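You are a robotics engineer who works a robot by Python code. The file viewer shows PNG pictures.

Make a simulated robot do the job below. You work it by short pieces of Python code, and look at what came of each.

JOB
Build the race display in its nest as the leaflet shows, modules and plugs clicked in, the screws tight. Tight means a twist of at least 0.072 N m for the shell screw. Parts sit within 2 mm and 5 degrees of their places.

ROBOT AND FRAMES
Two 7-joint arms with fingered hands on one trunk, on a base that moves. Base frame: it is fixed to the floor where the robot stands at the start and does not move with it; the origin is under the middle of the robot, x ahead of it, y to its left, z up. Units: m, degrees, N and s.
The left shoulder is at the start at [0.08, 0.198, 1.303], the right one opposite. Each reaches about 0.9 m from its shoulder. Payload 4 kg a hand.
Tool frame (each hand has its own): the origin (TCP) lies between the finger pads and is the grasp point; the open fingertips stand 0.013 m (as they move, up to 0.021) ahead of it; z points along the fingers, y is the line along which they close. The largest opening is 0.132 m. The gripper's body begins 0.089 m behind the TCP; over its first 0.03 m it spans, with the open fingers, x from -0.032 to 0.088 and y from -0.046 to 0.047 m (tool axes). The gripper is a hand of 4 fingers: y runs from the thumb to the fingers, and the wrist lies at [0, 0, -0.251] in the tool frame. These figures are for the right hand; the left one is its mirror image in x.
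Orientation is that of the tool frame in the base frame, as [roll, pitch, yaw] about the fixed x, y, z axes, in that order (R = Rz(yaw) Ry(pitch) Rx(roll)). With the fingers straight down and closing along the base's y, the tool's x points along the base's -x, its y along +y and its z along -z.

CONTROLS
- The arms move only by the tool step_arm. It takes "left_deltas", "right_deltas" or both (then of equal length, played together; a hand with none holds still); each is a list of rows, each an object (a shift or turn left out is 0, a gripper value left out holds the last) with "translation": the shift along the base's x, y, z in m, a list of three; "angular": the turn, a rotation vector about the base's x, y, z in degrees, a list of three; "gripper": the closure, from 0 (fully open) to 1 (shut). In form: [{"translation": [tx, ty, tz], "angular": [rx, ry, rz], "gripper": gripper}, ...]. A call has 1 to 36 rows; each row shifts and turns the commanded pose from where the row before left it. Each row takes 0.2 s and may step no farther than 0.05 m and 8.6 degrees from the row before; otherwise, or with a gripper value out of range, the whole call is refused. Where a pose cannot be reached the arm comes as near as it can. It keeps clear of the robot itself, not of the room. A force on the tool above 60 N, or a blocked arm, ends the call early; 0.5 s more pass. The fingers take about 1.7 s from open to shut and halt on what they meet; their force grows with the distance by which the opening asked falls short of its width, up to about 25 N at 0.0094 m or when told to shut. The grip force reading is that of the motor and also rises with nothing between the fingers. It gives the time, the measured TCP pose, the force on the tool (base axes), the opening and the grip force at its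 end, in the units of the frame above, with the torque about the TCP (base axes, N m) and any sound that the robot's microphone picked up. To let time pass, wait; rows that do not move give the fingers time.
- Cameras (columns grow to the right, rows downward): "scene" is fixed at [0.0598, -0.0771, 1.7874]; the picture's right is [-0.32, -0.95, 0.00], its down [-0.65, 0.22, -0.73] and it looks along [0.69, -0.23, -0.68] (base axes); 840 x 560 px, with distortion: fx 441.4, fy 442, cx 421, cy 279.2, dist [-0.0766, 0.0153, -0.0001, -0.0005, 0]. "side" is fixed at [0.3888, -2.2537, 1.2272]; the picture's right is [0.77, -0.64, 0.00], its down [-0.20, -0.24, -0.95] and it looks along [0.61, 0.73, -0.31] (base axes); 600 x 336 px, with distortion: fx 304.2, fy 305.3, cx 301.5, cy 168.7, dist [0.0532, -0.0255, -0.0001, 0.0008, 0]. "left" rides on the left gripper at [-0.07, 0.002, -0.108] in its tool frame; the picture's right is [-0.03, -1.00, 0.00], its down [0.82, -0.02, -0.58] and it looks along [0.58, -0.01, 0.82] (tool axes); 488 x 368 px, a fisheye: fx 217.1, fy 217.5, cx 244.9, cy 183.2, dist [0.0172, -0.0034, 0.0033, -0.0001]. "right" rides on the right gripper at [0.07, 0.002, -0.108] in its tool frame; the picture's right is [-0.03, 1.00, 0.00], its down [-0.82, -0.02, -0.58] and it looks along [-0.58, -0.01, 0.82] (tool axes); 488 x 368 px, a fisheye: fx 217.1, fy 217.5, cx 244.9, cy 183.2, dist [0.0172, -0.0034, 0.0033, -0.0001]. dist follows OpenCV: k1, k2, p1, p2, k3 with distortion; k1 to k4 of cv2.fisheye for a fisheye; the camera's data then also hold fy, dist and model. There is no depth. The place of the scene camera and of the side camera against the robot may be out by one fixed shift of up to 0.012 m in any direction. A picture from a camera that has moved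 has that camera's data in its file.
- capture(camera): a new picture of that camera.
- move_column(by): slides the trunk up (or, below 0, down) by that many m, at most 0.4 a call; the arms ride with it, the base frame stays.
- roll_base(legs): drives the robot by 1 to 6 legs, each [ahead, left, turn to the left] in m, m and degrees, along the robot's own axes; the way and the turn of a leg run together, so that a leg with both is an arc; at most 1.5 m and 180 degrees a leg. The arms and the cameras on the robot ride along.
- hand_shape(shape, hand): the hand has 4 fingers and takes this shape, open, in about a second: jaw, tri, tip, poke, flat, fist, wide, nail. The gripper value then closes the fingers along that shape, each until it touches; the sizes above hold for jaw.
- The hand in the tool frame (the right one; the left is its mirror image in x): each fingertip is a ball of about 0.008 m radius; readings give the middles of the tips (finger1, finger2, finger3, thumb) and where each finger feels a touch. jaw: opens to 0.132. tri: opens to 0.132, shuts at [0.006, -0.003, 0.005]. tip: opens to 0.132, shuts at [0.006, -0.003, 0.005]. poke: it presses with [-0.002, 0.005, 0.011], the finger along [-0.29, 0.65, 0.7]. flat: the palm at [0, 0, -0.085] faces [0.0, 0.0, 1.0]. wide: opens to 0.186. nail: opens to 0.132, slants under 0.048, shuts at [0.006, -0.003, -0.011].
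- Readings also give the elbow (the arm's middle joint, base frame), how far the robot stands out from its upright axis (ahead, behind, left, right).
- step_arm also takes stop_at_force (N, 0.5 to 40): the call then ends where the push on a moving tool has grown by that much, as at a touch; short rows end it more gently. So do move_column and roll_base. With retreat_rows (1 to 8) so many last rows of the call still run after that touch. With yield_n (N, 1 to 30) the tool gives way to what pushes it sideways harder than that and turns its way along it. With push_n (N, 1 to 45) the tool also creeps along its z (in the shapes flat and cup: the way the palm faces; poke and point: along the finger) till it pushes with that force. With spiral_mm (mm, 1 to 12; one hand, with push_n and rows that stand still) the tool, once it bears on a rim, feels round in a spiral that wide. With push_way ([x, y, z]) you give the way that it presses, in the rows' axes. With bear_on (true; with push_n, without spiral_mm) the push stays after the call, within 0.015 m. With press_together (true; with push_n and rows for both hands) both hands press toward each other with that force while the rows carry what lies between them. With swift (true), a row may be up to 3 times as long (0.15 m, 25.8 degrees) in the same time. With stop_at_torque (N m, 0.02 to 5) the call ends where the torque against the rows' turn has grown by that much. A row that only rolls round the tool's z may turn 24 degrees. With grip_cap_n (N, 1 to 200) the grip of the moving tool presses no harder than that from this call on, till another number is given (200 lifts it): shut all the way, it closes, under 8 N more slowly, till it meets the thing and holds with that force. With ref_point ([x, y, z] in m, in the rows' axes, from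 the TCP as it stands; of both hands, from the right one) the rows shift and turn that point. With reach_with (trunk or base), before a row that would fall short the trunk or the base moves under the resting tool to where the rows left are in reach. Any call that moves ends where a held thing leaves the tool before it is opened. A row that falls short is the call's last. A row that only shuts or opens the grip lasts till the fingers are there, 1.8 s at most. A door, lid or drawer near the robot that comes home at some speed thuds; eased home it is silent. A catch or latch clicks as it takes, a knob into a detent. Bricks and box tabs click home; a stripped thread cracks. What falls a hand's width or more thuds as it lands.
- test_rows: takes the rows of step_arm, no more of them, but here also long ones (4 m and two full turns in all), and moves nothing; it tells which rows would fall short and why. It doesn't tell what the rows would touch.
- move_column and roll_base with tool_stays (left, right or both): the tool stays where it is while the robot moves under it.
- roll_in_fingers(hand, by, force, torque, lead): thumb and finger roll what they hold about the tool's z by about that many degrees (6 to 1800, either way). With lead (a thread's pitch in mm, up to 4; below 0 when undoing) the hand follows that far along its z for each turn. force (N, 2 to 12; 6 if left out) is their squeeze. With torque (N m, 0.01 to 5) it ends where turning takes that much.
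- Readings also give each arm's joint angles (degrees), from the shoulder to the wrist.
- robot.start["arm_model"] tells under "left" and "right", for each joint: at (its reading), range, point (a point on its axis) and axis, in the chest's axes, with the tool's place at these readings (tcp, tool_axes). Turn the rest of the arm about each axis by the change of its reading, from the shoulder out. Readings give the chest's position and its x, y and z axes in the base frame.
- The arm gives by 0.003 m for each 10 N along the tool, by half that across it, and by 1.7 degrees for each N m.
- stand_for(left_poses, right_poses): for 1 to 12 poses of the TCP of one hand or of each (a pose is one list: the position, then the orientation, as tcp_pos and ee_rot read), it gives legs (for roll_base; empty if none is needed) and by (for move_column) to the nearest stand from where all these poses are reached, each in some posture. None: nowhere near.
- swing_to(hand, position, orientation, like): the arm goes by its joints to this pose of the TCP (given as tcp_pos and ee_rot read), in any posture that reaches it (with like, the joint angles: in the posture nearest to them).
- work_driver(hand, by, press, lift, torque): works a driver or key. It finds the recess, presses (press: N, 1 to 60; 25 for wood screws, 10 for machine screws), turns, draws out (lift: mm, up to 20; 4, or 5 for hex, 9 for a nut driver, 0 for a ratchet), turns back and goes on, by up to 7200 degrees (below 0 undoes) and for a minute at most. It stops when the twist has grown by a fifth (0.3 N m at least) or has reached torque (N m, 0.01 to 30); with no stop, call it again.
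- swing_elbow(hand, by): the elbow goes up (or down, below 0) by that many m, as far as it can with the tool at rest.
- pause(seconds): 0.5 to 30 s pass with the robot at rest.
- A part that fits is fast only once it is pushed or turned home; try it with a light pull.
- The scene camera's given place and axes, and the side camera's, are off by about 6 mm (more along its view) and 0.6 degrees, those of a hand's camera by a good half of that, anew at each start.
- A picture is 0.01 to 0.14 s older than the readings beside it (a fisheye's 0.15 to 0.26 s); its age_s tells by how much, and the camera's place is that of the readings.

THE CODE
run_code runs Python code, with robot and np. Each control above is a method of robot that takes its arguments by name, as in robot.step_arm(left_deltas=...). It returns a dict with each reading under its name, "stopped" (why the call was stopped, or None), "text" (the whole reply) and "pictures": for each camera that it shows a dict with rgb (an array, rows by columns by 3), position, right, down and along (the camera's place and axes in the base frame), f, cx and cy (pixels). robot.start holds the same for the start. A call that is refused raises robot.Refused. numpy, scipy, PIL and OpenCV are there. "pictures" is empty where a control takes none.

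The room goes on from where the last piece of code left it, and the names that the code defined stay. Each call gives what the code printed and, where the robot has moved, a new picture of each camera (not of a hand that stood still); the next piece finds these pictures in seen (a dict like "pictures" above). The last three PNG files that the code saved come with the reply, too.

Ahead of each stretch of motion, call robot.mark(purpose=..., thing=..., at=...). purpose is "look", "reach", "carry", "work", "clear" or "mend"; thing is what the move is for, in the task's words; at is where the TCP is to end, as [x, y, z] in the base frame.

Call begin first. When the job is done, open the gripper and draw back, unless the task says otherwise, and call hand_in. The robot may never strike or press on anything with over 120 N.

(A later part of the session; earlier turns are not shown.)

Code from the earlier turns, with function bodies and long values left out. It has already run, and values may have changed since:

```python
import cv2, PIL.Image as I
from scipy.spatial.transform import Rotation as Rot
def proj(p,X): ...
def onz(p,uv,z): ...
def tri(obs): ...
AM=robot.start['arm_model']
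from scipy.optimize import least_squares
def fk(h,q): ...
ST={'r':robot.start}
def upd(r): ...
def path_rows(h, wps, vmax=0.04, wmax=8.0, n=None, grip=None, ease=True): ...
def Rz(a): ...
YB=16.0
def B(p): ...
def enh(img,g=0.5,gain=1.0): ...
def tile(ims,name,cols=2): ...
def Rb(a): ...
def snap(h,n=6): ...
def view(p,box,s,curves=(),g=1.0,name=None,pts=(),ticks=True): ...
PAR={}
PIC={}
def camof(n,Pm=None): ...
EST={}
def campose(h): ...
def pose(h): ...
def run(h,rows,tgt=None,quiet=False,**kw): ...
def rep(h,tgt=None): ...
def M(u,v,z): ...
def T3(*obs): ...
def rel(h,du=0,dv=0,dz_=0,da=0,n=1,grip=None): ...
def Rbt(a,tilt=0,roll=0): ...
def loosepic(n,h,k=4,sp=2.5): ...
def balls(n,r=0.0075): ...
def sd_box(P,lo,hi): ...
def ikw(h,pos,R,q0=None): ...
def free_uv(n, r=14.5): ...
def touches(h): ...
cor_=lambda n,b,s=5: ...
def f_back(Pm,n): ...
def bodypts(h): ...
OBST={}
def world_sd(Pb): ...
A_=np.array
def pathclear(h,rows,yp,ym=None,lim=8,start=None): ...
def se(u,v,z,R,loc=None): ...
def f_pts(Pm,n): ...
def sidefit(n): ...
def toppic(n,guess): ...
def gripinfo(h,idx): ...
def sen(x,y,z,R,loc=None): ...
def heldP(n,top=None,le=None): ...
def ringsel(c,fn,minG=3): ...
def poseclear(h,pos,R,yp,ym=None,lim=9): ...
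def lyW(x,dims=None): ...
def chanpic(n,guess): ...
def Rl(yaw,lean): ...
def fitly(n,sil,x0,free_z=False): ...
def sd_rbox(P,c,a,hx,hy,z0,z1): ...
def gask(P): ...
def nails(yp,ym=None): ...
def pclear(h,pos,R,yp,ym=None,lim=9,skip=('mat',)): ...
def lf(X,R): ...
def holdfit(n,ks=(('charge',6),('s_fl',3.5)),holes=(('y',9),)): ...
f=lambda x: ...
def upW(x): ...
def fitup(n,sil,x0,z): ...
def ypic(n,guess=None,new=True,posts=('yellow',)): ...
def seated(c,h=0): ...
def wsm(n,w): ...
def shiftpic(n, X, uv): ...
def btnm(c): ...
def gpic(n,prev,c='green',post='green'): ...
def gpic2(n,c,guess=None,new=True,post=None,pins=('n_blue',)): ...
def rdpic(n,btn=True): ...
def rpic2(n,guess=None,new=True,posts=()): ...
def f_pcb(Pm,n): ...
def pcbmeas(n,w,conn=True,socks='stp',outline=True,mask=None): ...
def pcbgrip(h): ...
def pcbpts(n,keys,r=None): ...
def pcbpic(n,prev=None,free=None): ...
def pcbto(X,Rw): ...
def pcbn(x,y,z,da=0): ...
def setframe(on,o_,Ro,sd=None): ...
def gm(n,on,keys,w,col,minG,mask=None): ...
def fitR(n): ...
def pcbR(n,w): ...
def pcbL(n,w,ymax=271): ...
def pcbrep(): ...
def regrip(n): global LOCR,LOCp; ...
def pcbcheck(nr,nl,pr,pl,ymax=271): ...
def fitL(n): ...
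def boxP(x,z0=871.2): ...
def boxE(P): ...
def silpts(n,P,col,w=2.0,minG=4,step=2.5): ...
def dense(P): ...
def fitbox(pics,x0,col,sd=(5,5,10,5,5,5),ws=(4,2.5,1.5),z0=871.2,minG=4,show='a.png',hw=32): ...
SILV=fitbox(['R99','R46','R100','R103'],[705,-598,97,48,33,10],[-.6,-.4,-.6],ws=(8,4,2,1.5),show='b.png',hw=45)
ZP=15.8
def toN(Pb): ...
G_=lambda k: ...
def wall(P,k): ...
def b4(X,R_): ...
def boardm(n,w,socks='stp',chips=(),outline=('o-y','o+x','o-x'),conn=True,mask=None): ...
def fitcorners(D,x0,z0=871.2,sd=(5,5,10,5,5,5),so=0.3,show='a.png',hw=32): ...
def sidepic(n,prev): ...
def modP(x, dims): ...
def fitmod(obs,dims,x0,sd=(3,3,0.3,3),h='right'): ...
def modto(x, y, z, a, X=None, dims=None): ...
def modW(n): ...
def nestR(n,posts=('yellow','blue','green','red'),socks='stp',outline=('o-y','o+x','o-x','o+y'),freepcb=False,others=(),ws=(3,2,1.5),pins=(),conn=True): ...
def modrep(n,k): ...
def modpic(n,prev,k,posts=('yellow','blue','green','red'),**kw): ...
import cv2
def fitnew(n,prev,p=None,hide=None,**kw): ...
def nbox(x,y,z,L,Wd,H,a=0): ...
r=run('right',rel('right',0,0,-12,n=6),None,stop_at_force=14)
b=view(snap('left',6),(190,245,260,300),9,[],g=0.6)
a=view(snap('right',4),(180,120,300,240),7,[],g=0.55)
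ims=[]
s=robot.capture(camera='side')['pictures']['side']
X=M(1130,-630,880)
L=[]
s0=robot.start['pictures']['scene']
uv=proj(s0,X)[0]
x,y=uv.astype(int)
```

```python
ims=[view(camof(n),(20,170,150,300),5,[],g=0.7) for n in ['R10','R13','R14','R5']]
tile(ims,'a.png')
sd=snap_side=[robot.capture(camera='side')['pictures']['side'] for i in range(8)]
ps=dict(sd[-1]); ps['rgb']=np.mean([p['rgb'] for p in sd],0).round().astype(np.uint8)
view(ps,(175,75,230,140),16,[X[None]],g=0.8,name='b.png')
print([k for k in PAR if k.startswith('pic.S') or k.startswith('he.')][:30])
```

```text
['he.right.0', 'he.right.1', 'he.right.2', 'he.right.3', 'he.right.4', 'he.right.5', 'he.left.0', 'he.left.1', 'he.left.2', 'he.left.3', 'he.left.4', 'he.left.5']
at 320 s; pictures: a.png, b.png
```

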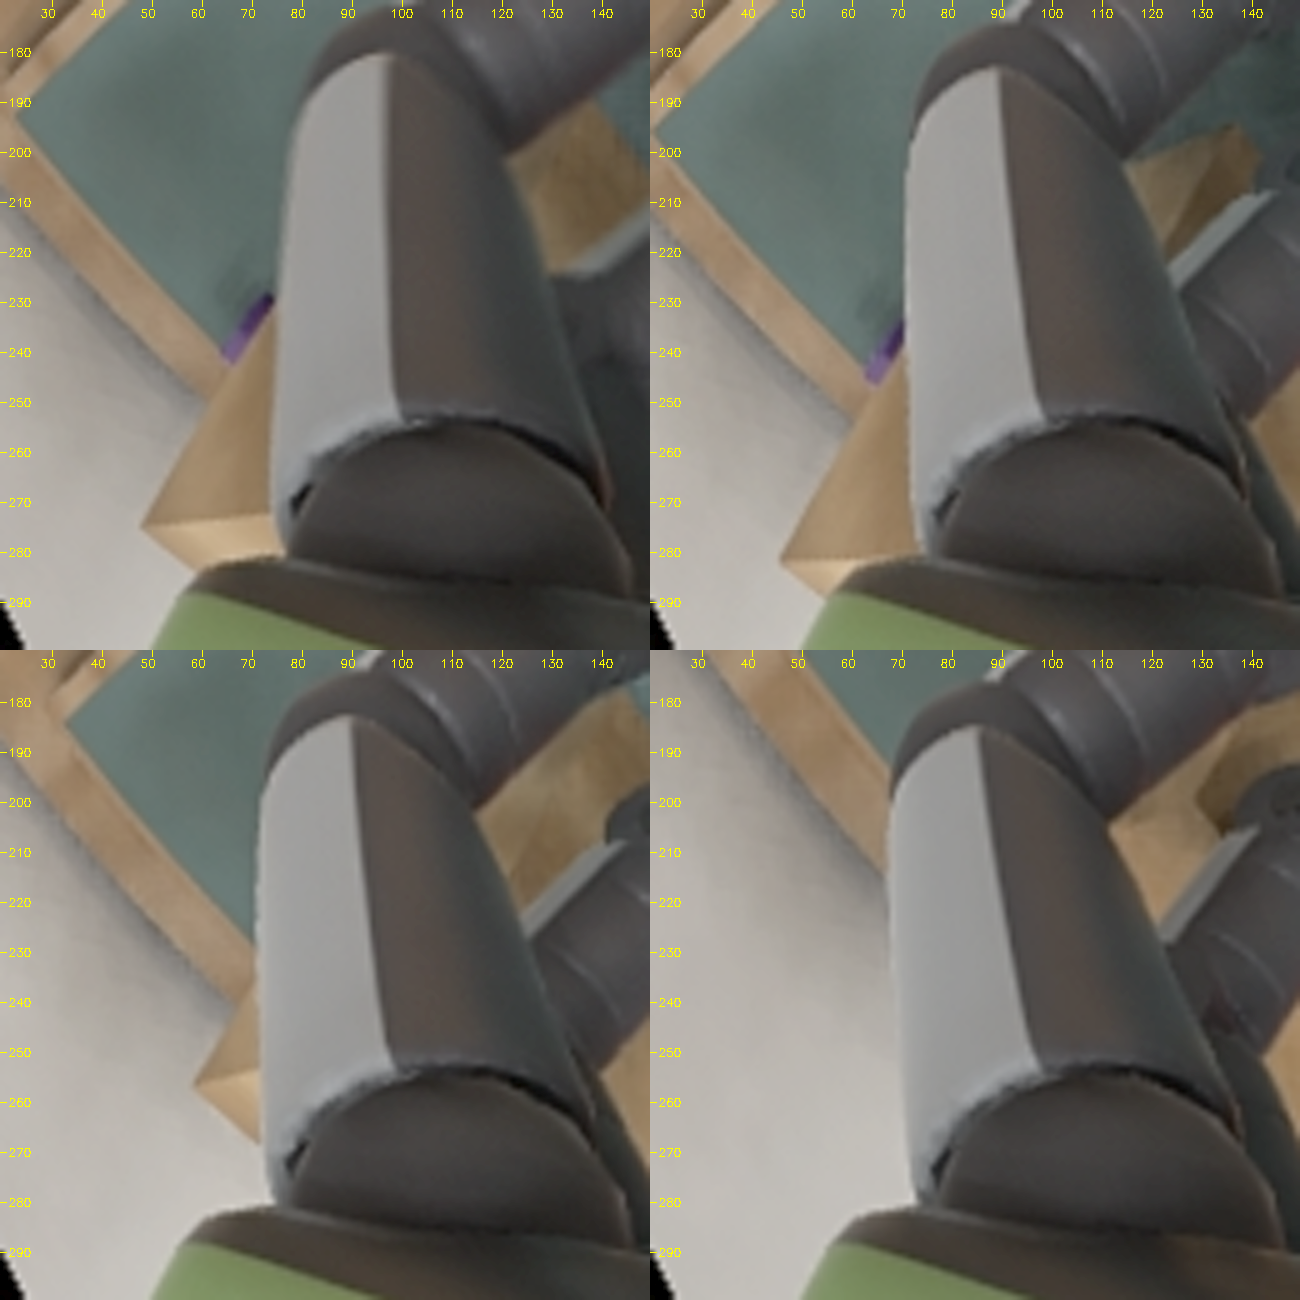

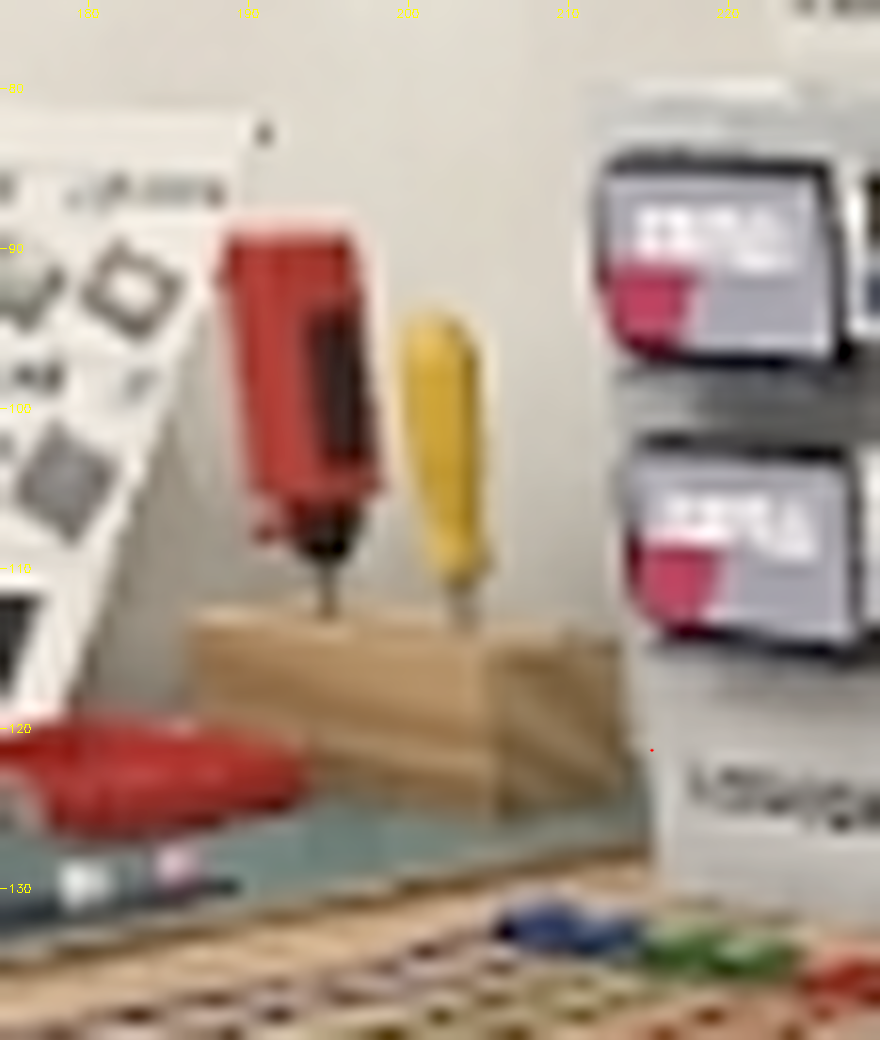

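```python
def oz(n,uv,z):
    q=camof(n) if isinstance(n,str) else n
    return np.round(B(onz(q,np.array([uv],float),z*1e-3))[0]*1000,1)
print('purple bottom corner',oz('R10',(72.5,228),871.2),'top near corner',oz('R10',(67,235.5),881.5),oz('R13',(65.5,239.5),881.5),'top far',oz('R10',(63.7,240),881.5),oz('R13',(62.5,244.5),881.5))
print('block far right top',T3(('R10',(47.5,274.5)),('R13',(45.7,281.3)),('R14',(58.3,256.5))), oz('R10',(47.5,274.5),938),oz('R14',(58.3,256.5),938))
print('block near right bottom',oz('R13',(136.5,194.5),871.2))
print('mat corner',oz('R10',(23,193),871.2),oz('R13',(21,196),871.2),oz('R14',(32.5,184.5),871.2))
print('bench far edge',oz('R10',(40,229),869),oz('R10',(60,249),869),oz('R14',(50,225),869))
print('scene: mat corner',oz(s0,(377,217),871.2),'block bottom nr',oz(s0,(386.7,245),871.2),'nl',oz(s0,(333.5,263),871.2),'fl',oz(s0,(325,251.5),871.2))
for z in (930,935,940): print(z,'top',[oz(s0,uv,z) for uv in [(385.5,228),(332,249),(322.5,239),(376,218.5)]])
print('holes',oz(s0,(342,238.5),936),oz(s0,(366,228.7),936))
print('rack bottom',oz(s0,(403.5,220.5),869),oz(s0,(423,236.5),869),'bench back edge',oz(s0,(390,205.5),869),oz(s0,(320,232.5),869))
def T2(a,b):
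    X,e=tri([(s0,a),(ps,b)]); return np.round(B(X)*1000,1),e
print('red top',T2((336.3,195.5),(192.5,88.5)),'yellow top',T2((361.5,195),(201.7,94.2)),'hole r',T2((342,238.5),(195,113)),'hole y',T2((366,228.7),(203.4,113.8)),'block nr top',T2((385.5,228),(205.5,114.7)),'nr bottom',T2((386.7,245),(205.8,125.5)),'rack top',T2((422.5,158),(211,80)),'leaflet tr',T2((286,184),(190.5,82)))
```

```text
purple bottom corner [1157.3 -644.8  871.2] top near corner [1159.2 -644.8  881.5] [1158.5 -644.6  881.5] top far [1173.9 -641.2  881.5] [1174.2 -640.2  881.5]
block far right top (array([1114.9, -653.6,  939.9]), [[0.2, 0.2], [-0.4, -0.3], [0.2, 0.1]]) [1122.1 -651.7  938. ] [1120.4 -652.2  938. ]
block near right bottom [1044.1 -652.9  871.2]
mat corner [1193.1 -707.4  871.2] [1191.6 -707.2  871.2] [1194.6 -708.1  871.2]
bench far edge [1232.5 -660.8  869. ] [1233.  -623.2  869. ] [1239.  -652.9  869. ]
scene: mat corner [1197.2 -702.4  871.2] block bottom nr [1040.7 -647.6  871.2] nl [1059.5 -461.5  871.2] fl [1127.1 -464.2  871.2]
930 top [array([1053.7, -654.5,  930. ]), array([1055.7, -463.3,  930. ]), array([1118.2, -460.8,  930. ]), array([1117.1, -656. ,  930. ])]
935 top [array([1047.8, -651.2,  935. ]), array([1049.8, -461.1,  935. ]), array([1111.9, -458.6,  935. ]), array([1110.8, -652.7,  935. ])]
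940 top [array([1041.8, -647.9,  940. ]), array([1043.8, -459. ,  940. ]), array([1105.6, -456.4,  940. ]), array([1104.5, -649.4,  940. ])]
holes [1077.7 -509.8  936. ] [1079.3 -597.   936. ]
rack bottom [1127.7 -770.3  869. ] [1012.3 -774.2  869. ] bench back edge [1236.  -780.9  869. ] [1233.4 -495.7  869. ]
red top (array([1071.5, -509.4, 1093.8]), [[0.1, 0.9], [0.2, -0.3]]) yellow top (array([1075.6, -591.6, 1062.3]), [[0.1, 1.2], [0.2, -0.5]]) hole r (array([1071.9, -507.3,  935.7]), [[0.1, 1.3], [0.3, -0.5]]) hole y (array([1071.7, -593.3,  937.5]), [[0.1, 1.2], [0.3, -0.5]]) block nr top (array([1042.4, -648.3,  937.8]), [[0.0, 0.4], [0.1, -0.2]]) nr bottom (array([1038.6, -646.5,  869.6]), [[0.1, 0.8], [0.2, -0.4]]) rack top (array([1011.8, -771.1, 1157.3]), [[-0.0, 1.5], [0.3, -0.7]]) leaflet tr (array([1149. , -394.3, 1131.1]), [[0.1, 1.9], [0.3, -0.7]])
at 320 s; pictures: none, as the robot has not moved
```

```python
print(robot.start['stands out'] if 'stands out' in robot.start else robot.start.keys())
A=AM['right']; print(np.round(A['point'],3)); print(np.round(A['axis'],3)); print(A['range']); print(A['at'])
view(ps,(0,120,200,330),5,[],g=0.7,name='a.png')
sc=robot.capture(camera='scene')['pictures']['scene']
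view(sc,(280,400,600,560),4,[],g=0.7,name='b.png')
view(robot.start['pictures']['side'],(0,100,200,336),4,[],g=0.7,name='c.png')
```

```text
[0.698, 0.275, 0.275, 0.322]
[[ 0.076 -0.197  0.1  ]
 [ 0.077 -0.197  0.   ]
 [ 0.013 -0.191 -0.155]
 [ 0.183 -0.208 -0.175]
 [ 0.285 -0.219 -0.161]
 [ 0.467 -0.238 -0.062]
 [ 0.467 -0.238 -0.132]]
[[ 0.003 -0.    -1.   ]
 [-0.104 -0.994 -0.   ]
 [-0.104 -0.994 -0.   ]
 [-0.104 -0.994 -0.   ]
 [ 0.876 -0.092  0.474]
 [ 0.856  0.147 -0.496]
 [ 0.005 -0.    -1.   ]]
[[-107.0, 107.0], [-66.0, 124.0], [-26.0, 95.0], [2.0, 147.0], [-164.0, 164.0], [-164.0, 164.0], [-172.0, 172.0]]
[5.99, -22.54, 93.5, 47.22, 105.79, 163.93, 9.79]
at 320 s; pictures: a.png, b.png, c.png
```

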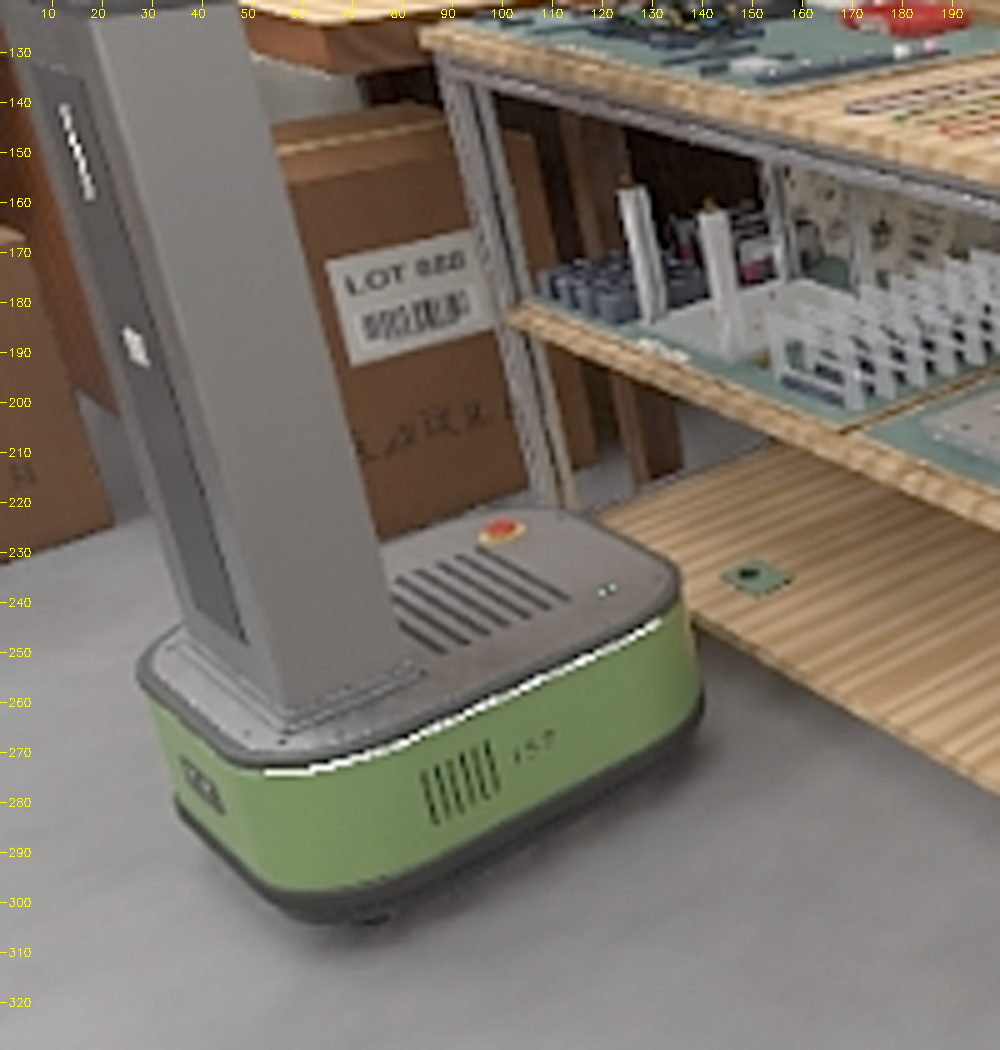

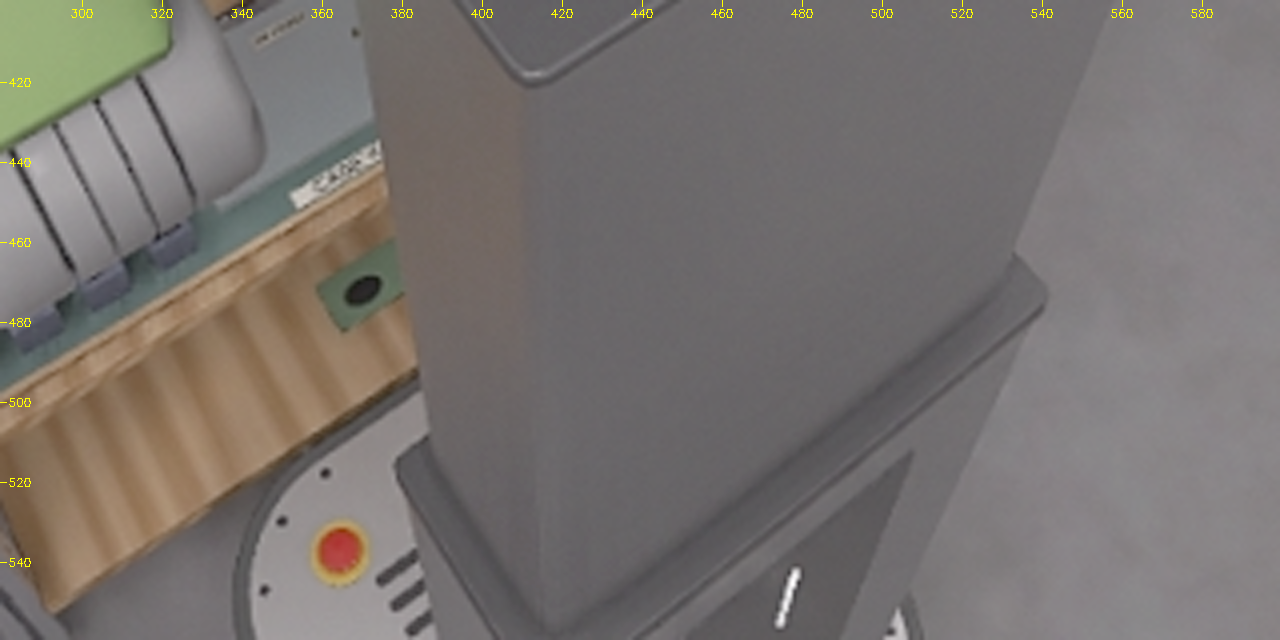

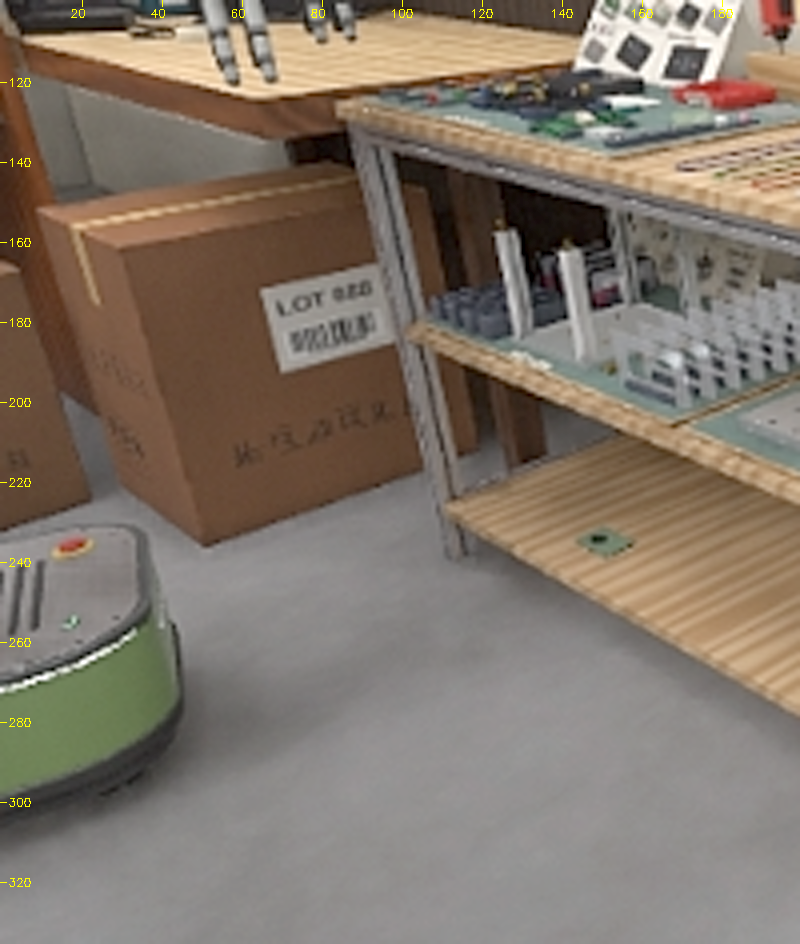

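```python
bx,by,bh=ST['r']['robot x, y, heading']
def toBase(P): 
    d=np.array(P)-[bx,by,0]; return np.round(d@Rz(bh)*1000)
sidepts=[(27.5,253),(33,247),(36,262),(48,272),(62,273),(100,260),(130,243),(135.5,236),(130,229),(118,223),(104,220.5),(85,226)]
scpts=[(338,550),(340,535),(346,521),(356,510),(370,500),(383,492),(507,552)]
for z in (0.24,0.27,0.30):
    print(z,[toBase(onz(ps,np.array([p],float),z)[0])[:2].tolist() for p in sidepts]); print('   ',[toBase(onz(sc,np.array([p],float),z)[0])[:2].tolist() for p in scpts])
print('estop',tri([(sc,(364.5,537)),(ps,(99.7,225))]))
print('shelf corner',B(tri([(sc,(292,551.5)),(ps,(111,226.5))])[0]), 'mid shelf', oz(sc,(330,469),530))
for z in (100,130,160): print(z,[oz(ps,p,z) for p in [(138,241),(170,260),(199,278)]],[oz(sc,p,z) for p in [(292,552),(335,525)]])
print('bench top front edge',[oz(s0,p,869) for p in []], oz(sc,(203,472),869), oz(ps,(84,125.5),869))
```

```text
0.24 [[-230.0, 143.0], [-191.0, 192.0], [-235.0, 1.0], [-233.0, -152.0], [-198.0, -220.0], [-42.0, -261.0], [134.0, -227.0], [194.0, -176.0], [221.0, -62.0], [220.0, 83.0], [187.0, 197.0], [83.0, 218.0]]
    [[152.0, 210.0], [188.0, 184.0], [216.0, 147.0], [228.0, 103.0], [230.0, 47.0], [228.0, -3.0], [-158.0, -224.0]]
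0.27 [[-242.0, 79.0], [-204.0, 127.0], [-247.0, -58.0], [-245.0, -207.0], [-211.0, -273.0], [-59.0, -312.0], [111.0, -280.0], [170.0, -230.0], [196.0, -120.0], [195.0, 21.0], [163.0, 131.0], [62.0, 152.0]]
    [[143.0, 210.0], [178.0, 184.0], [205.0, 148.0], [217.0, 105.0], [219.0, 51.0], [217.0, 1.0], [-161.0, -215.0]]
0.3 [[-254.0, 15.0], [-217.0, 62.0], [-259.0, -118.0], [-257.0, -262.0], [-224.0, -326.0], [-77.0, -364.0], [88.0, -332.0], [145.0, -284.0], [170.0, -178.0], [169.0, -41.0], [138.0, 66.0], [41.0, 86.0]]
    [[134.0, 211.0], [168.0, 185.0], [194.0, 150.0], [206.0, 107.0], [208.0, 54.0], [206.0, 6.0], [-164.0, -206.0]]
estop (array([ 0.5296, -0.0472,  0.255 ]), [[0.2, 0.6], [0.3, -0.2]])
shelf corner [0.6401 0.0287 0.1085] mid shelf [ 630.2 -181.9  530. ]
100 [array([ 647.9, -315.3,  100. ]), array([ 638.3, -691. ,  100. ]), array([ 627.5, -978.9,  100. ])] [array([641.6,  30. , 100. ]), array([ 638.4, -134.6,  100. ])]
130 [array([ 624.1, -367.4,  130. ]), array([ 614.7, -733.1,  130. ]), array([  604.2, -1013.4,   130. ])] [array([630.8,  27.9, 130. ]), array([ 627.7, -133.8,  130. ])]
160 [array([ 600.3, -419.5,  160. ]), array([ 591.2, -775.2,  160. ]), array([  581. , -1047.8,   160. ])] [array([620.1,  25.7, 160. ]), array([ 616.9, -133. ,  160. ])]
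bench top front edge [] [613.8  72.1 869. ] [588.4 -39.3 869. ]
at 320 s; pictures: none, as the robot has not moved
```

```python
print(AM['right']['tcp'],AM['right']['tool_axes'])
ch0=np.array(ST['r']['chest position']); print(B(ch0))
def ikb(h,pos,R,bu,bv,th,cz_,q0=None,tries=1):
    ch=M(bu,bv,cz_); CA=Rz(YB+th).T; rg=np.array(AM[h]['range']); q00=np.array(ST['r'][h+'_joint angles'] if q0 is None else q0,float)
    p=CA@(pos-ch); Rt=CA@R; best=None
    def f(q):
        x,Rq,_=fk(h,q); m=np.minimum(q-rg[:,0],rg[:,1]-q); return np.r_[(x-p)*1000,Rot.from_matrix(Rq@Rt.T).as_rotvec()*300,np.maximum(25-m,0)*0.01,(q-q00)*0.0005]
    for j7 in (0,90,-90)[:tries]:
        qq=q00.copy(); qq[6]=((qq[6]+j7+172)%344)-172
        s=least_squares(f,np.clip(qq,rg[:,0]+1,rg[:,1]-1),bounds=(rg[:,0],rg[:,1])); e=np.linalg.norm(s.fun[:6])
        if best is None or e<best[1]-0.5: best=(s.x,e)
    q=best[0]; pts=B(fk(h,q)[2]@CA+ch)*1000
    return np.round(q).astype(int).tolist(),round(best[1],1),np.round(pts).astype(int)
for th,bv in [(0,-440),(20,-470),(30,-500),(45,-560),(60,-620)]:
    for cz_ in (1410,1300,1200):
        out=[]
        for lean in (0,8,15):
            R_=Rbt(194,lean); P=M(1163,-630,881.5)-R_@np.array([0.018,0,0.004])
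            q,e,pts=ikb('right',P,R_,352 if th else 364,bv,th,cz_,tries=3); out.append((lean,e,q))
        print(th,bv,cz_,out)
print(B(Rbt(194,10)[:,2]))
```

```text
[0.4679, -0.2382, -0.3135] [[-1.0, 0.0001, -0.0046], [0.0001, 1.0, -0.0001], [0.0046, -0.0001, -1.0]]
[ 0.3664 -0.3169  1.4101]
0 -440 1410 [(0, np.float64(114.1), [-1, 68, -12, 19, 160, 73, 57]), (8, np.float64(90.2), [0, 67, -12, 19, 164, 67, 57]), (15, np.float64(70.3), [0, 66, -12, 19, 20, -60, -90])]
0 -440 1300 [(0, np.float64(86.8), [-1, 76, -12, 19, 155, 87, 52]), (8, np.float64(61.3), [0, 76, -12, 19, 159, 80, 53]), (15, np.float64(39.6), [0, 75, -12, 19, 163, 74, 54])]
0 -440 1200 [(0, np.float64(73.9), [-1, 84, -12, 19, 150, 99, 47]), (8, np.float64(47.6), [0, 84, -12, 19, 154, 93, 48]), (15, np.float64(25.0), [0, 84, -12, 19, 158, 87, 50])]
20 -470 1410 [(0, np.float64(75.6), [20, 67, -12, 19, 158, 77, 55]), (8, np.float64(51.2), [20, 66, -12, 19, 163, 70, 55]), (15, np.float64(30.7), [21, 65, -12, 19, 22, -64, -90])]
20 -470 1300 [(0, np.float64(47.8), [20, 76, -12, 19, 153, 92, 49]), (8, np.float64(21.9), [20, 75, -12, 19, 157, 86, 50]), (15, np.float64(0.0), [21, 72, -9, 21, 161, 82, 50])]
20 -470 1200 [(0, np.float64(34.7), [20, 84, -12, 19, 147, 105, 43]), (8, np.float64(8.2), [20, 84, -12, 19, 152, 99, 45]), (15, np.float64(0.0), [21, 66, -2, 40, 149, 110, 40])]
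30 -500 1410 [(0, np.float64(56.6), [29, 66, -12, 19, 157, 79, 54]), (8, np.float64(31.8), [30, 66, -12, 19, 162, 72, 55]), (15, np.float64(11.1), [31, 65, -12, 19, 22, -66, -89])]
30 -500 1300 [(0, np.float64(28.4), [29, 76, -12, 19, 151, 95, 48]), (8, np.float64(2.3), [30, 75, -12, 19, 156, 88, 50]), (15, np.float64(0.0), [31, 54, -2, 45, 153, 100, 44])]
30 -500 1200 [(0, np.float64(15.1), [29, 84, -12, 19, 145, 109, 42]), (8, np.float64(0.0), [30, 67, -1, 37, 142, 117, 37]), (15, np.float64(0.0), [31, 58, -1, 55, 142, 121, 35])]
45 -560 1410 [(0, np.float64(35.6), [43, 66, -12, 19, 157, 81, 54]), (8, np.float64(10.5), [44, 65, -12, 19, 161, 74, 56]), (15, np.float64(0.0), [45, 49, -2, 36, 161, 80, 53])]
45 -560 1300 [(0, np.float64(7.0), [43, 75, -12, 19, 150, 98, 48]), (8, np.float64(0.0), [44, 55, -1, 44, 146, 109, 42]), (15, np.float64(0.0), [45, 46, -1, 59, 148, 109, 42])]
45 -560 1200 [(0, np.float64(0.0), [43, 69, 3, 27, 137, 123, 35]), (8, np.float64(0.0), [44, 50, 21, 37, 137, 126, 33]), (15, np.float64(0.0), [45, 42, 22, 51, 139, 126, 33])]
60 -620 1410 [(0, np.float64(24.5), [58, 66, -12, 19, 156, 83, 55]), (8, np.float64(0.0), [58, 60, -7, 22, 159, 79, 55]), (15, np.float64(0.0), [59, 43, -2, 46, 158, 86, 51])]
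60 -620 1300 [(0, np.float64(0.0), [58, 64, -2, 27, 145, 108, 44]), (8, np.float64(0.0), [58, 50, -1, 53, 143, 115, 40]), (15, np.float64(0.0), [59, 43, -1, 66, 146, 113, 40])]
60 -620 1200 [(0, np.float64(0.0), [58, 59, 14, 31, 132, 131, 31]), (8, np.float64(0.0), [58, 44, 26, 41, 134, 131, 31]), (15, np.float64(0.0), [59, 35, 33, 48, 138, 127, 33])]
[ 0.1685  0.042  -0.9848]
at 320 s; pictures: none, as the robot has not moved
```

```python
print(SILV); 
OBST['teal']=lambda Pb: sd_box(toN(Pb),np.array([-16.8,-39.6,21.0]),np.array([7.15,17.3,5.2]))
```

```text
[ 707.9586 -595.0469   96.5224   48.3432   31.8025   10.2474]
at 320 s; pictures: none, as the robot has not moved
```

```python
OBST['teal']=lambda Pb: sd_box(toN(Pb),A_([-24,-57,ZP]),A_([-9.6,-22.3,ZP+10.4]))
t,R=pose('right'); R1=Rb(SILV[2]-180)
P1=b4(M(SILV[0],SILV[1],871.2+10.5+22),R1)
rows=path_rows('right',[(t+[0,0,0.022],R),(M(745,-450,948),None),(M(715,-570,935),R1),P1],0.035,6)
for i,w in enumerate(rows):
    if i>=2: w['gripper']=0.68
print(len(rows),pathclear('right',rows[1:],8,lim=12,start=(t+rows[0]['translation'],R)))
tr=robot.test_rows(right_deltas=rows+rel('right',0,0,-22)); print(tr['text'][:600])
print(ikw('right',*P1))
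```

```text
9 {}
every row is in reach
right fingertips at the last pose, as now bent (base frame): [[0.844, -0.397, 0.881], [0.83, -0.364, 0.881], [0.838, -0.36, 0.881], [0.852, -0.394, 0.882]]
(array([ 17.3, -42.9,  60. ,  83.6, 135.8, 125.7, -67.8]), np.float64(0.0))
at 320 s; pictures: scene, side
```

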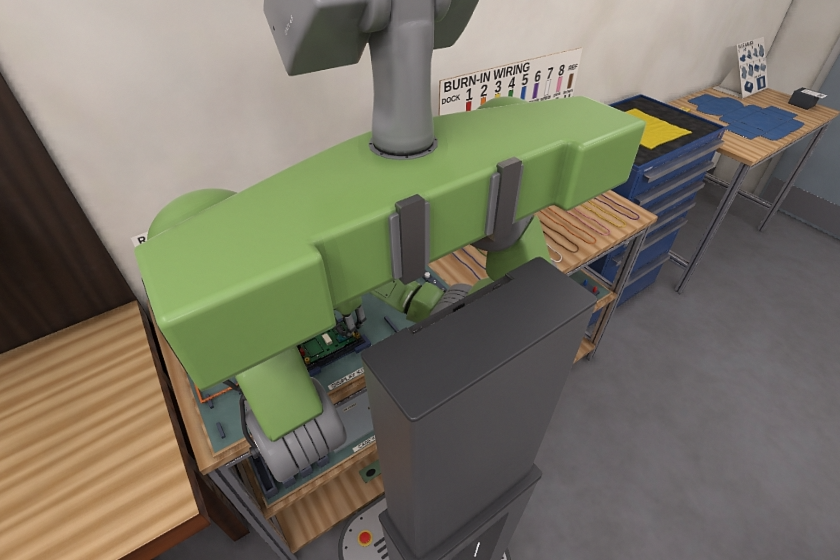

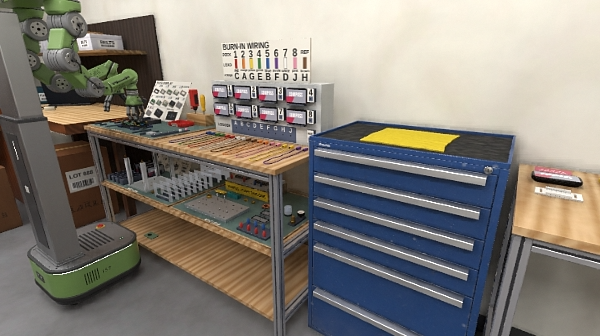

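```python
robot.mark(purpose='reach',thing='silver module',at=P1[0].round(4).tolist())
r=run('right',rows+rel('right',n=2),P1)
loosepic('R121','right',6,0.8); free_uv('R121')
view(camof('R121'),(170,95,320,230),8,[boxE(boxP(SILV)),balls('R121')],g=0.8,name='a.png')
```

```text
t=322.8 right cam [ 726.4 -516.7  941.7] [-77.91   0.25   0.02] | read [ 725.7 -516.2  940.9] [-78.    0.3  -0.1] | aim [ 708.  -595.   907.7] [-83.48   0.    -0.  ]
   F [0.3 0.8 0.2] T [0.01, 0.04, -0.01] open 0.0419 grip 0.0 q [0.9, -43.8, 64.3, 85.6, 130.0, 134.8, -62.9]
   > stopped in row 8 (right hand): the arm was blocked (arm near the robot's body); the commanded pose is now the measured one
at 323 s; pictures: scene, right, side, a.png
```

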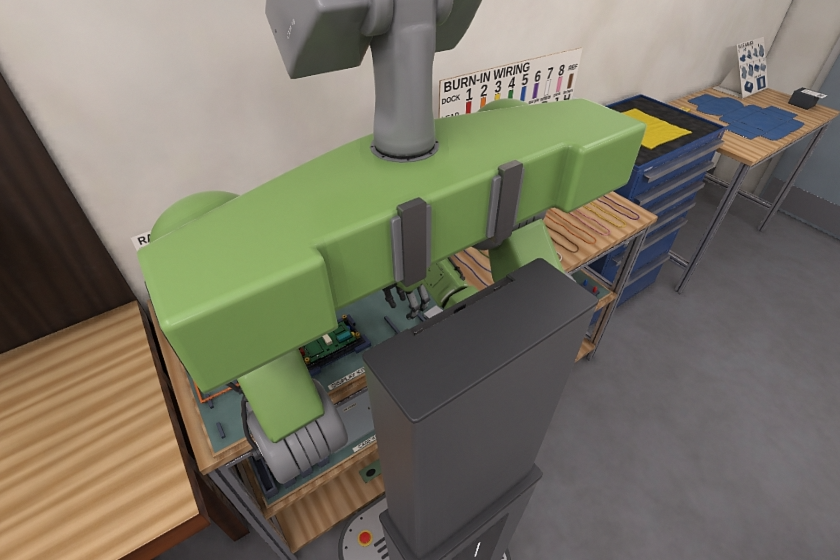

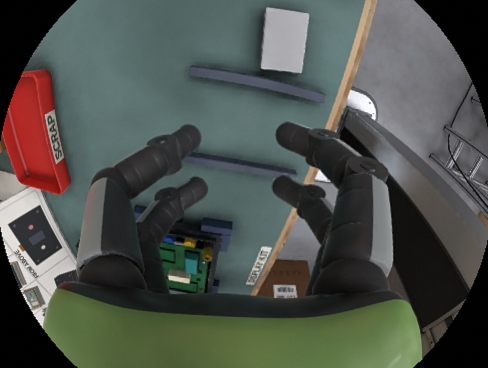

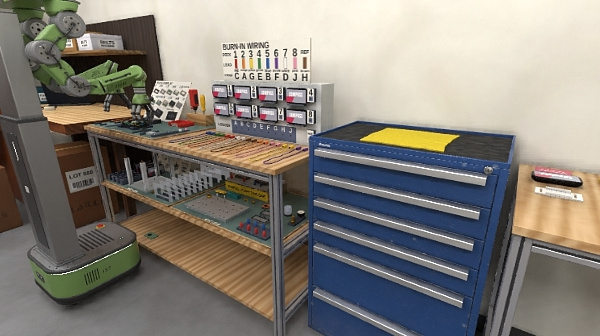

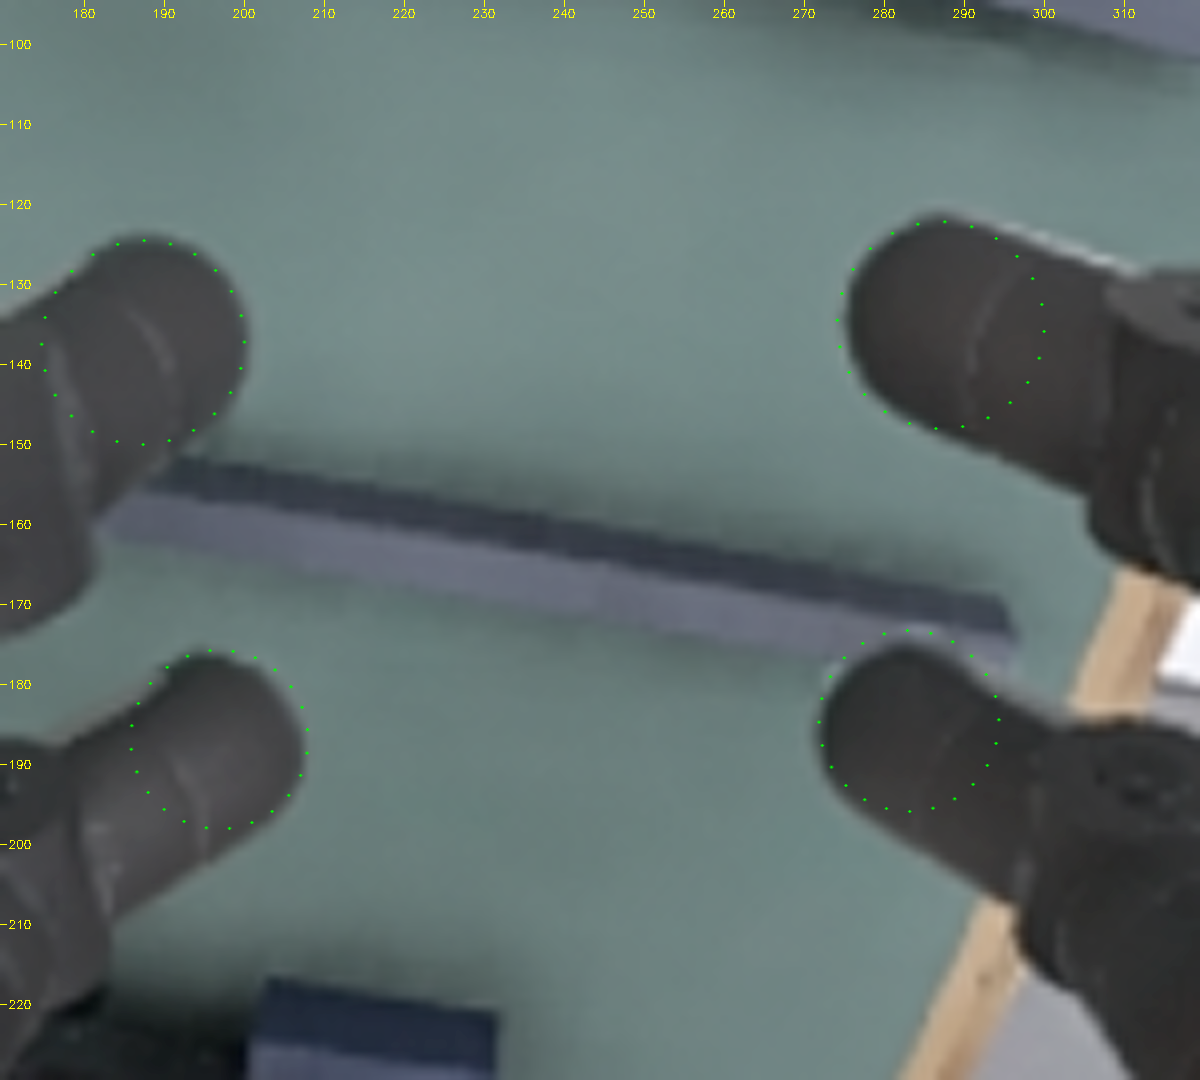

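```python
robot.mark(purpose='reach',thing='silver module',at=P1[0].round(4).tolist())
r=upd(robot.swing_elbow(hand='right',by=-0.04)); EST['right']=campose('right'); rep('right'); print(r['right_elbow'])
rows=path_rows('right',[(M(713,-575,930),R1),P1],0.025,6,grip=0.68)
tr=robot.test_rows(right_deltas=rows+rel('right',0,0,-22)); print(tr['text'][:300])
r=run('right',rows+rel('right',n=2),P1)
loosepic('R122','right',6,0.8); free_uv('R122')
view(camof('R122'),(170,95,320,230),8,[boxE(boxP(SILV)),balls('R122')],g=0.8,name='a.png')
```

```text
t=323.6 right cam [ 724.8 -516.8  941.4] [-77.9    0.22  -0.04] | read [ 725.8 -515.8  940.4] [-78.    0.3  -0.1]
   F [ 0.2  0.3 -0.2] T [0.02, 0.01, -0.02] open 0.0419 grip 0.0 q [0.8, -43.7, 64.2, 85.6, 130.1, 134.7, -62.8]
[0.5447, -0.3796, 1.142]
every row is in reach
right fingertips at the last pose, as now bent (base frame): [[0.826, -0.403, 0.88], [0.812, -0.37, 0.88], [0.865, -0.348, 0.88], [0.879, -0.381, 0.88]]
t=325.0 right cam [ 723.9 -534.6  937.2] [-79.5    0.42  -0.09] | read [ 723.  -535.5  938.1] [-79.4   0.4  -0.1] | aim [ 708.  -595.   907.7] [-83.48   0.    -0.  ]
   F [-0.1 -0.8  0.1] T [0.02, -0.03, -0.01] open 0.042 grip 0.0 q [4.6, -42.4, 61.5, 88.0, 128.8, 136.7, -66.4]
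   > stopped in row 3 (right hand): the arm was blocked (arm near the robot's body); the commanded pose is now the measured one
at 325 s; pictures: scene, right, side, a.png
```

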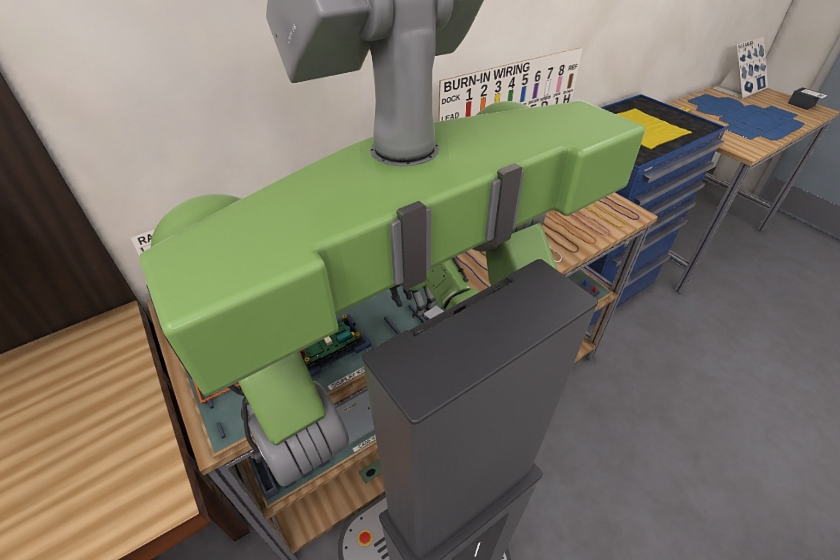

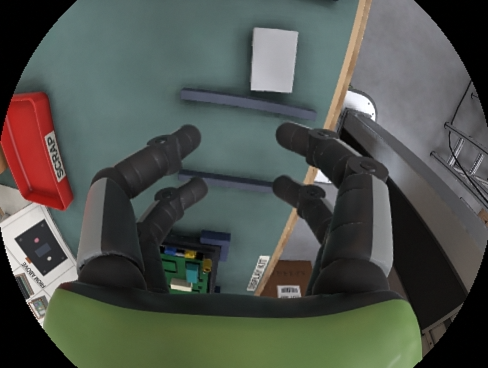

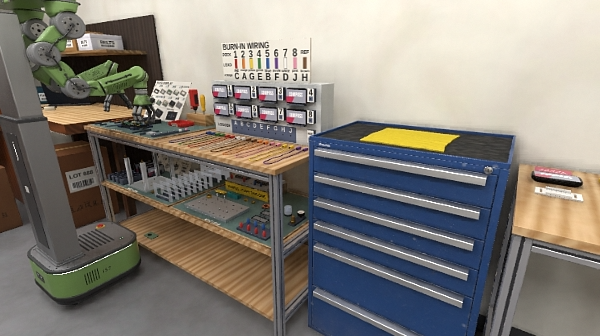

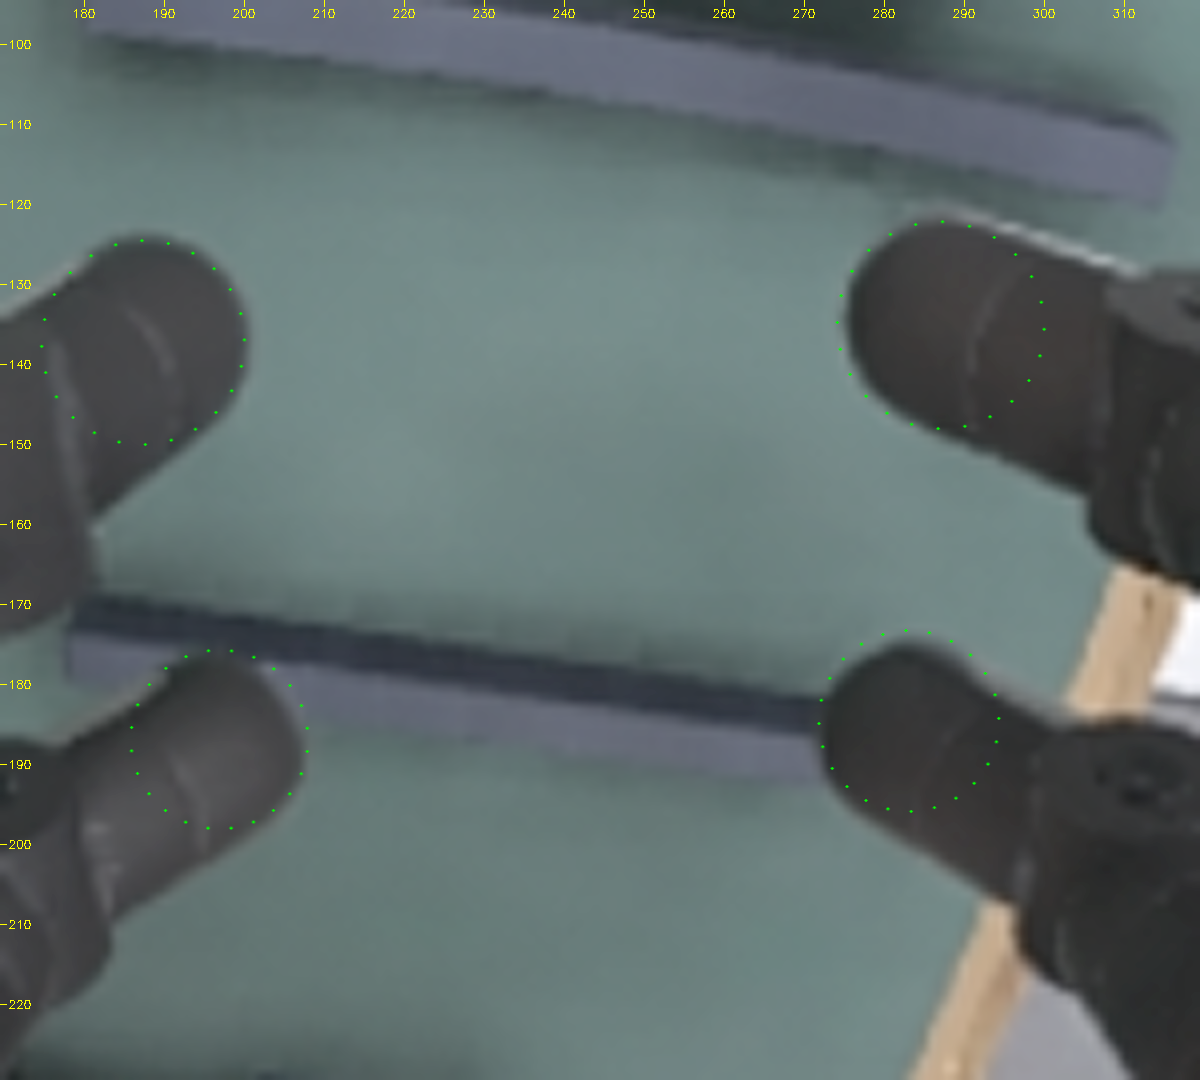

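```python
def ikj2(h,pos,R,j2,q0=None):
    r=ST['r']; ch=np.array(r['chest position']); CA=np.array(r['chest axes']); rg=np.array(AM[h]['range']); q00=np.array(r[h+'_joint angles'] if q0 is None else q0,float)
    p=CA@(pos-ch); Rt=CA@R
    def f(q):
        x,Rq,_=fk(h,q); return np.r_[(x-p)*1000,Rot.from_matrix(Rq@Rt.T).as_rotvec()*300,(q[1]-j2)*0.1]
    s=least_squares(f,np.clip(q00,rg[:,0]+1,rg[:,1]-1),bounds=(rg[:,0],rg[:,1])); return s.x,np.linalg.norm(s.fun[:6])
def jpath(h,qa,qb,n=8):
    r=ST['r']; ch=np.array(r['chest position']); CA=np.array(r['chest axes'])
    return np.array([B(fk(h,qa+(qb-qa)*f)[0]@CA+ch)*1000 for f in np.linspace(0,1,n)])
print(ST['r']['chest position'],ST['r']['trunk travel left (down, up)'])
qa=np.array(ST['r']['right_joint angles'])
for j2 in (-42,-35,-28,-20):
    q,e=ikj2('right',*P1,j2); pts=fk('right',q)[2]; print(j2,np.round(q,1),round(e,2),np.round(pts[2:4],3).tolist())
q,e=ikj2('right',*P1,-30); print(np.round(jpath('right',qa,q),1))
```

```text
[0.438, -0.2039, 1.4043] [-0.814, 0.026]
-42 [ 17.2 -42.   59.2  84.8 134.3 127.9 -69.2] 0.0 [[-0.03, -0.164, -0.125], [0.05, -0.189, -0.274]]
-35 [ 17.2 -35.   47.2  93.6 130.2 134.2 -73.4] 0.0 [[-0.015, -0.169, -0.137], [0.053, -0.19, -0.294]]
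-28 [ 17.2 -28.   35.  101.9 126.  140.1 -77.5] 0.0 [[0.002, -0.174, -0.148], [0.056, -0.191, -0.31]]
-20 [ 17.2 -20.   20.8 110.9 121.5 145.9 -82. ] 0.0 [[0.022, -0.18, -0.158], [0.059, -0.192, -0.325]]
[[ 719.6 -533.8  938. ]
 [ 718.6 -542.7  932.9]
 [ 717.5 -551.5  928.1]
 [ 716.  -560.3  923.6]
 [ 714.4 -569.1  919.2]
 [ 712.5 -577.8  915.2]
 [ 710.4 -586.5  911.3]
 [ 708.  -595.   907.7]]
at 325 s; pictures: none, as the robot has not moved
```

```python
def swing(h,P,like=None):
    kw={} if like is None else {'like':[float(x) for x in like]}
    r=upd(robot.swing_to(hand=h,position=P[0].tolist(),orientation=Rot.from_matrix(P[1]).as_euler('xyz',degrees=True).tolist(),**kw)); EST[h]=campose(h); rep(h,P); return r
robot.mark(purpose='reach',thing='silver module',at=P1[0].round(4).tolist())
r=swing('right',P1,q)
loosepic('R123','right',6,0.8); free_uv('R123')
view(camof('R123'),(170,95,320,230),8,[boxE(boxP(SILV)),balls('R123')],g=0.8,name='a.png')
```

```text
t=326.4 right cam [ 721.1 -554.4  927.4] [-80.24   0.6   -0.19] | read [ 720.7 -553.8  926.6] [-80.2   0.7  -0.1] | aim [ 708.  -595.   907.7] [-83.48   0.    -0.  ]
   F [ 0.2 -0.2  0.5] T [0.01, 0.0, -0.04] open 0.042 grip 0.0 q [8.8, -41.5, 59.8, 87.4, 130.7, 134.4, -68.1]
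   > the right upper arm leant on something, up to 98 N
   > hardest press of base, trunk or arm so far: 94 N
   > stopped (right hand): the arm was blocked (upper arm on the robot's body); the commanded pose is now the measured one
at 326 s; hardest press of base, trunk or arm so far: 94 N; pictures: scene, right, side, a.png
```

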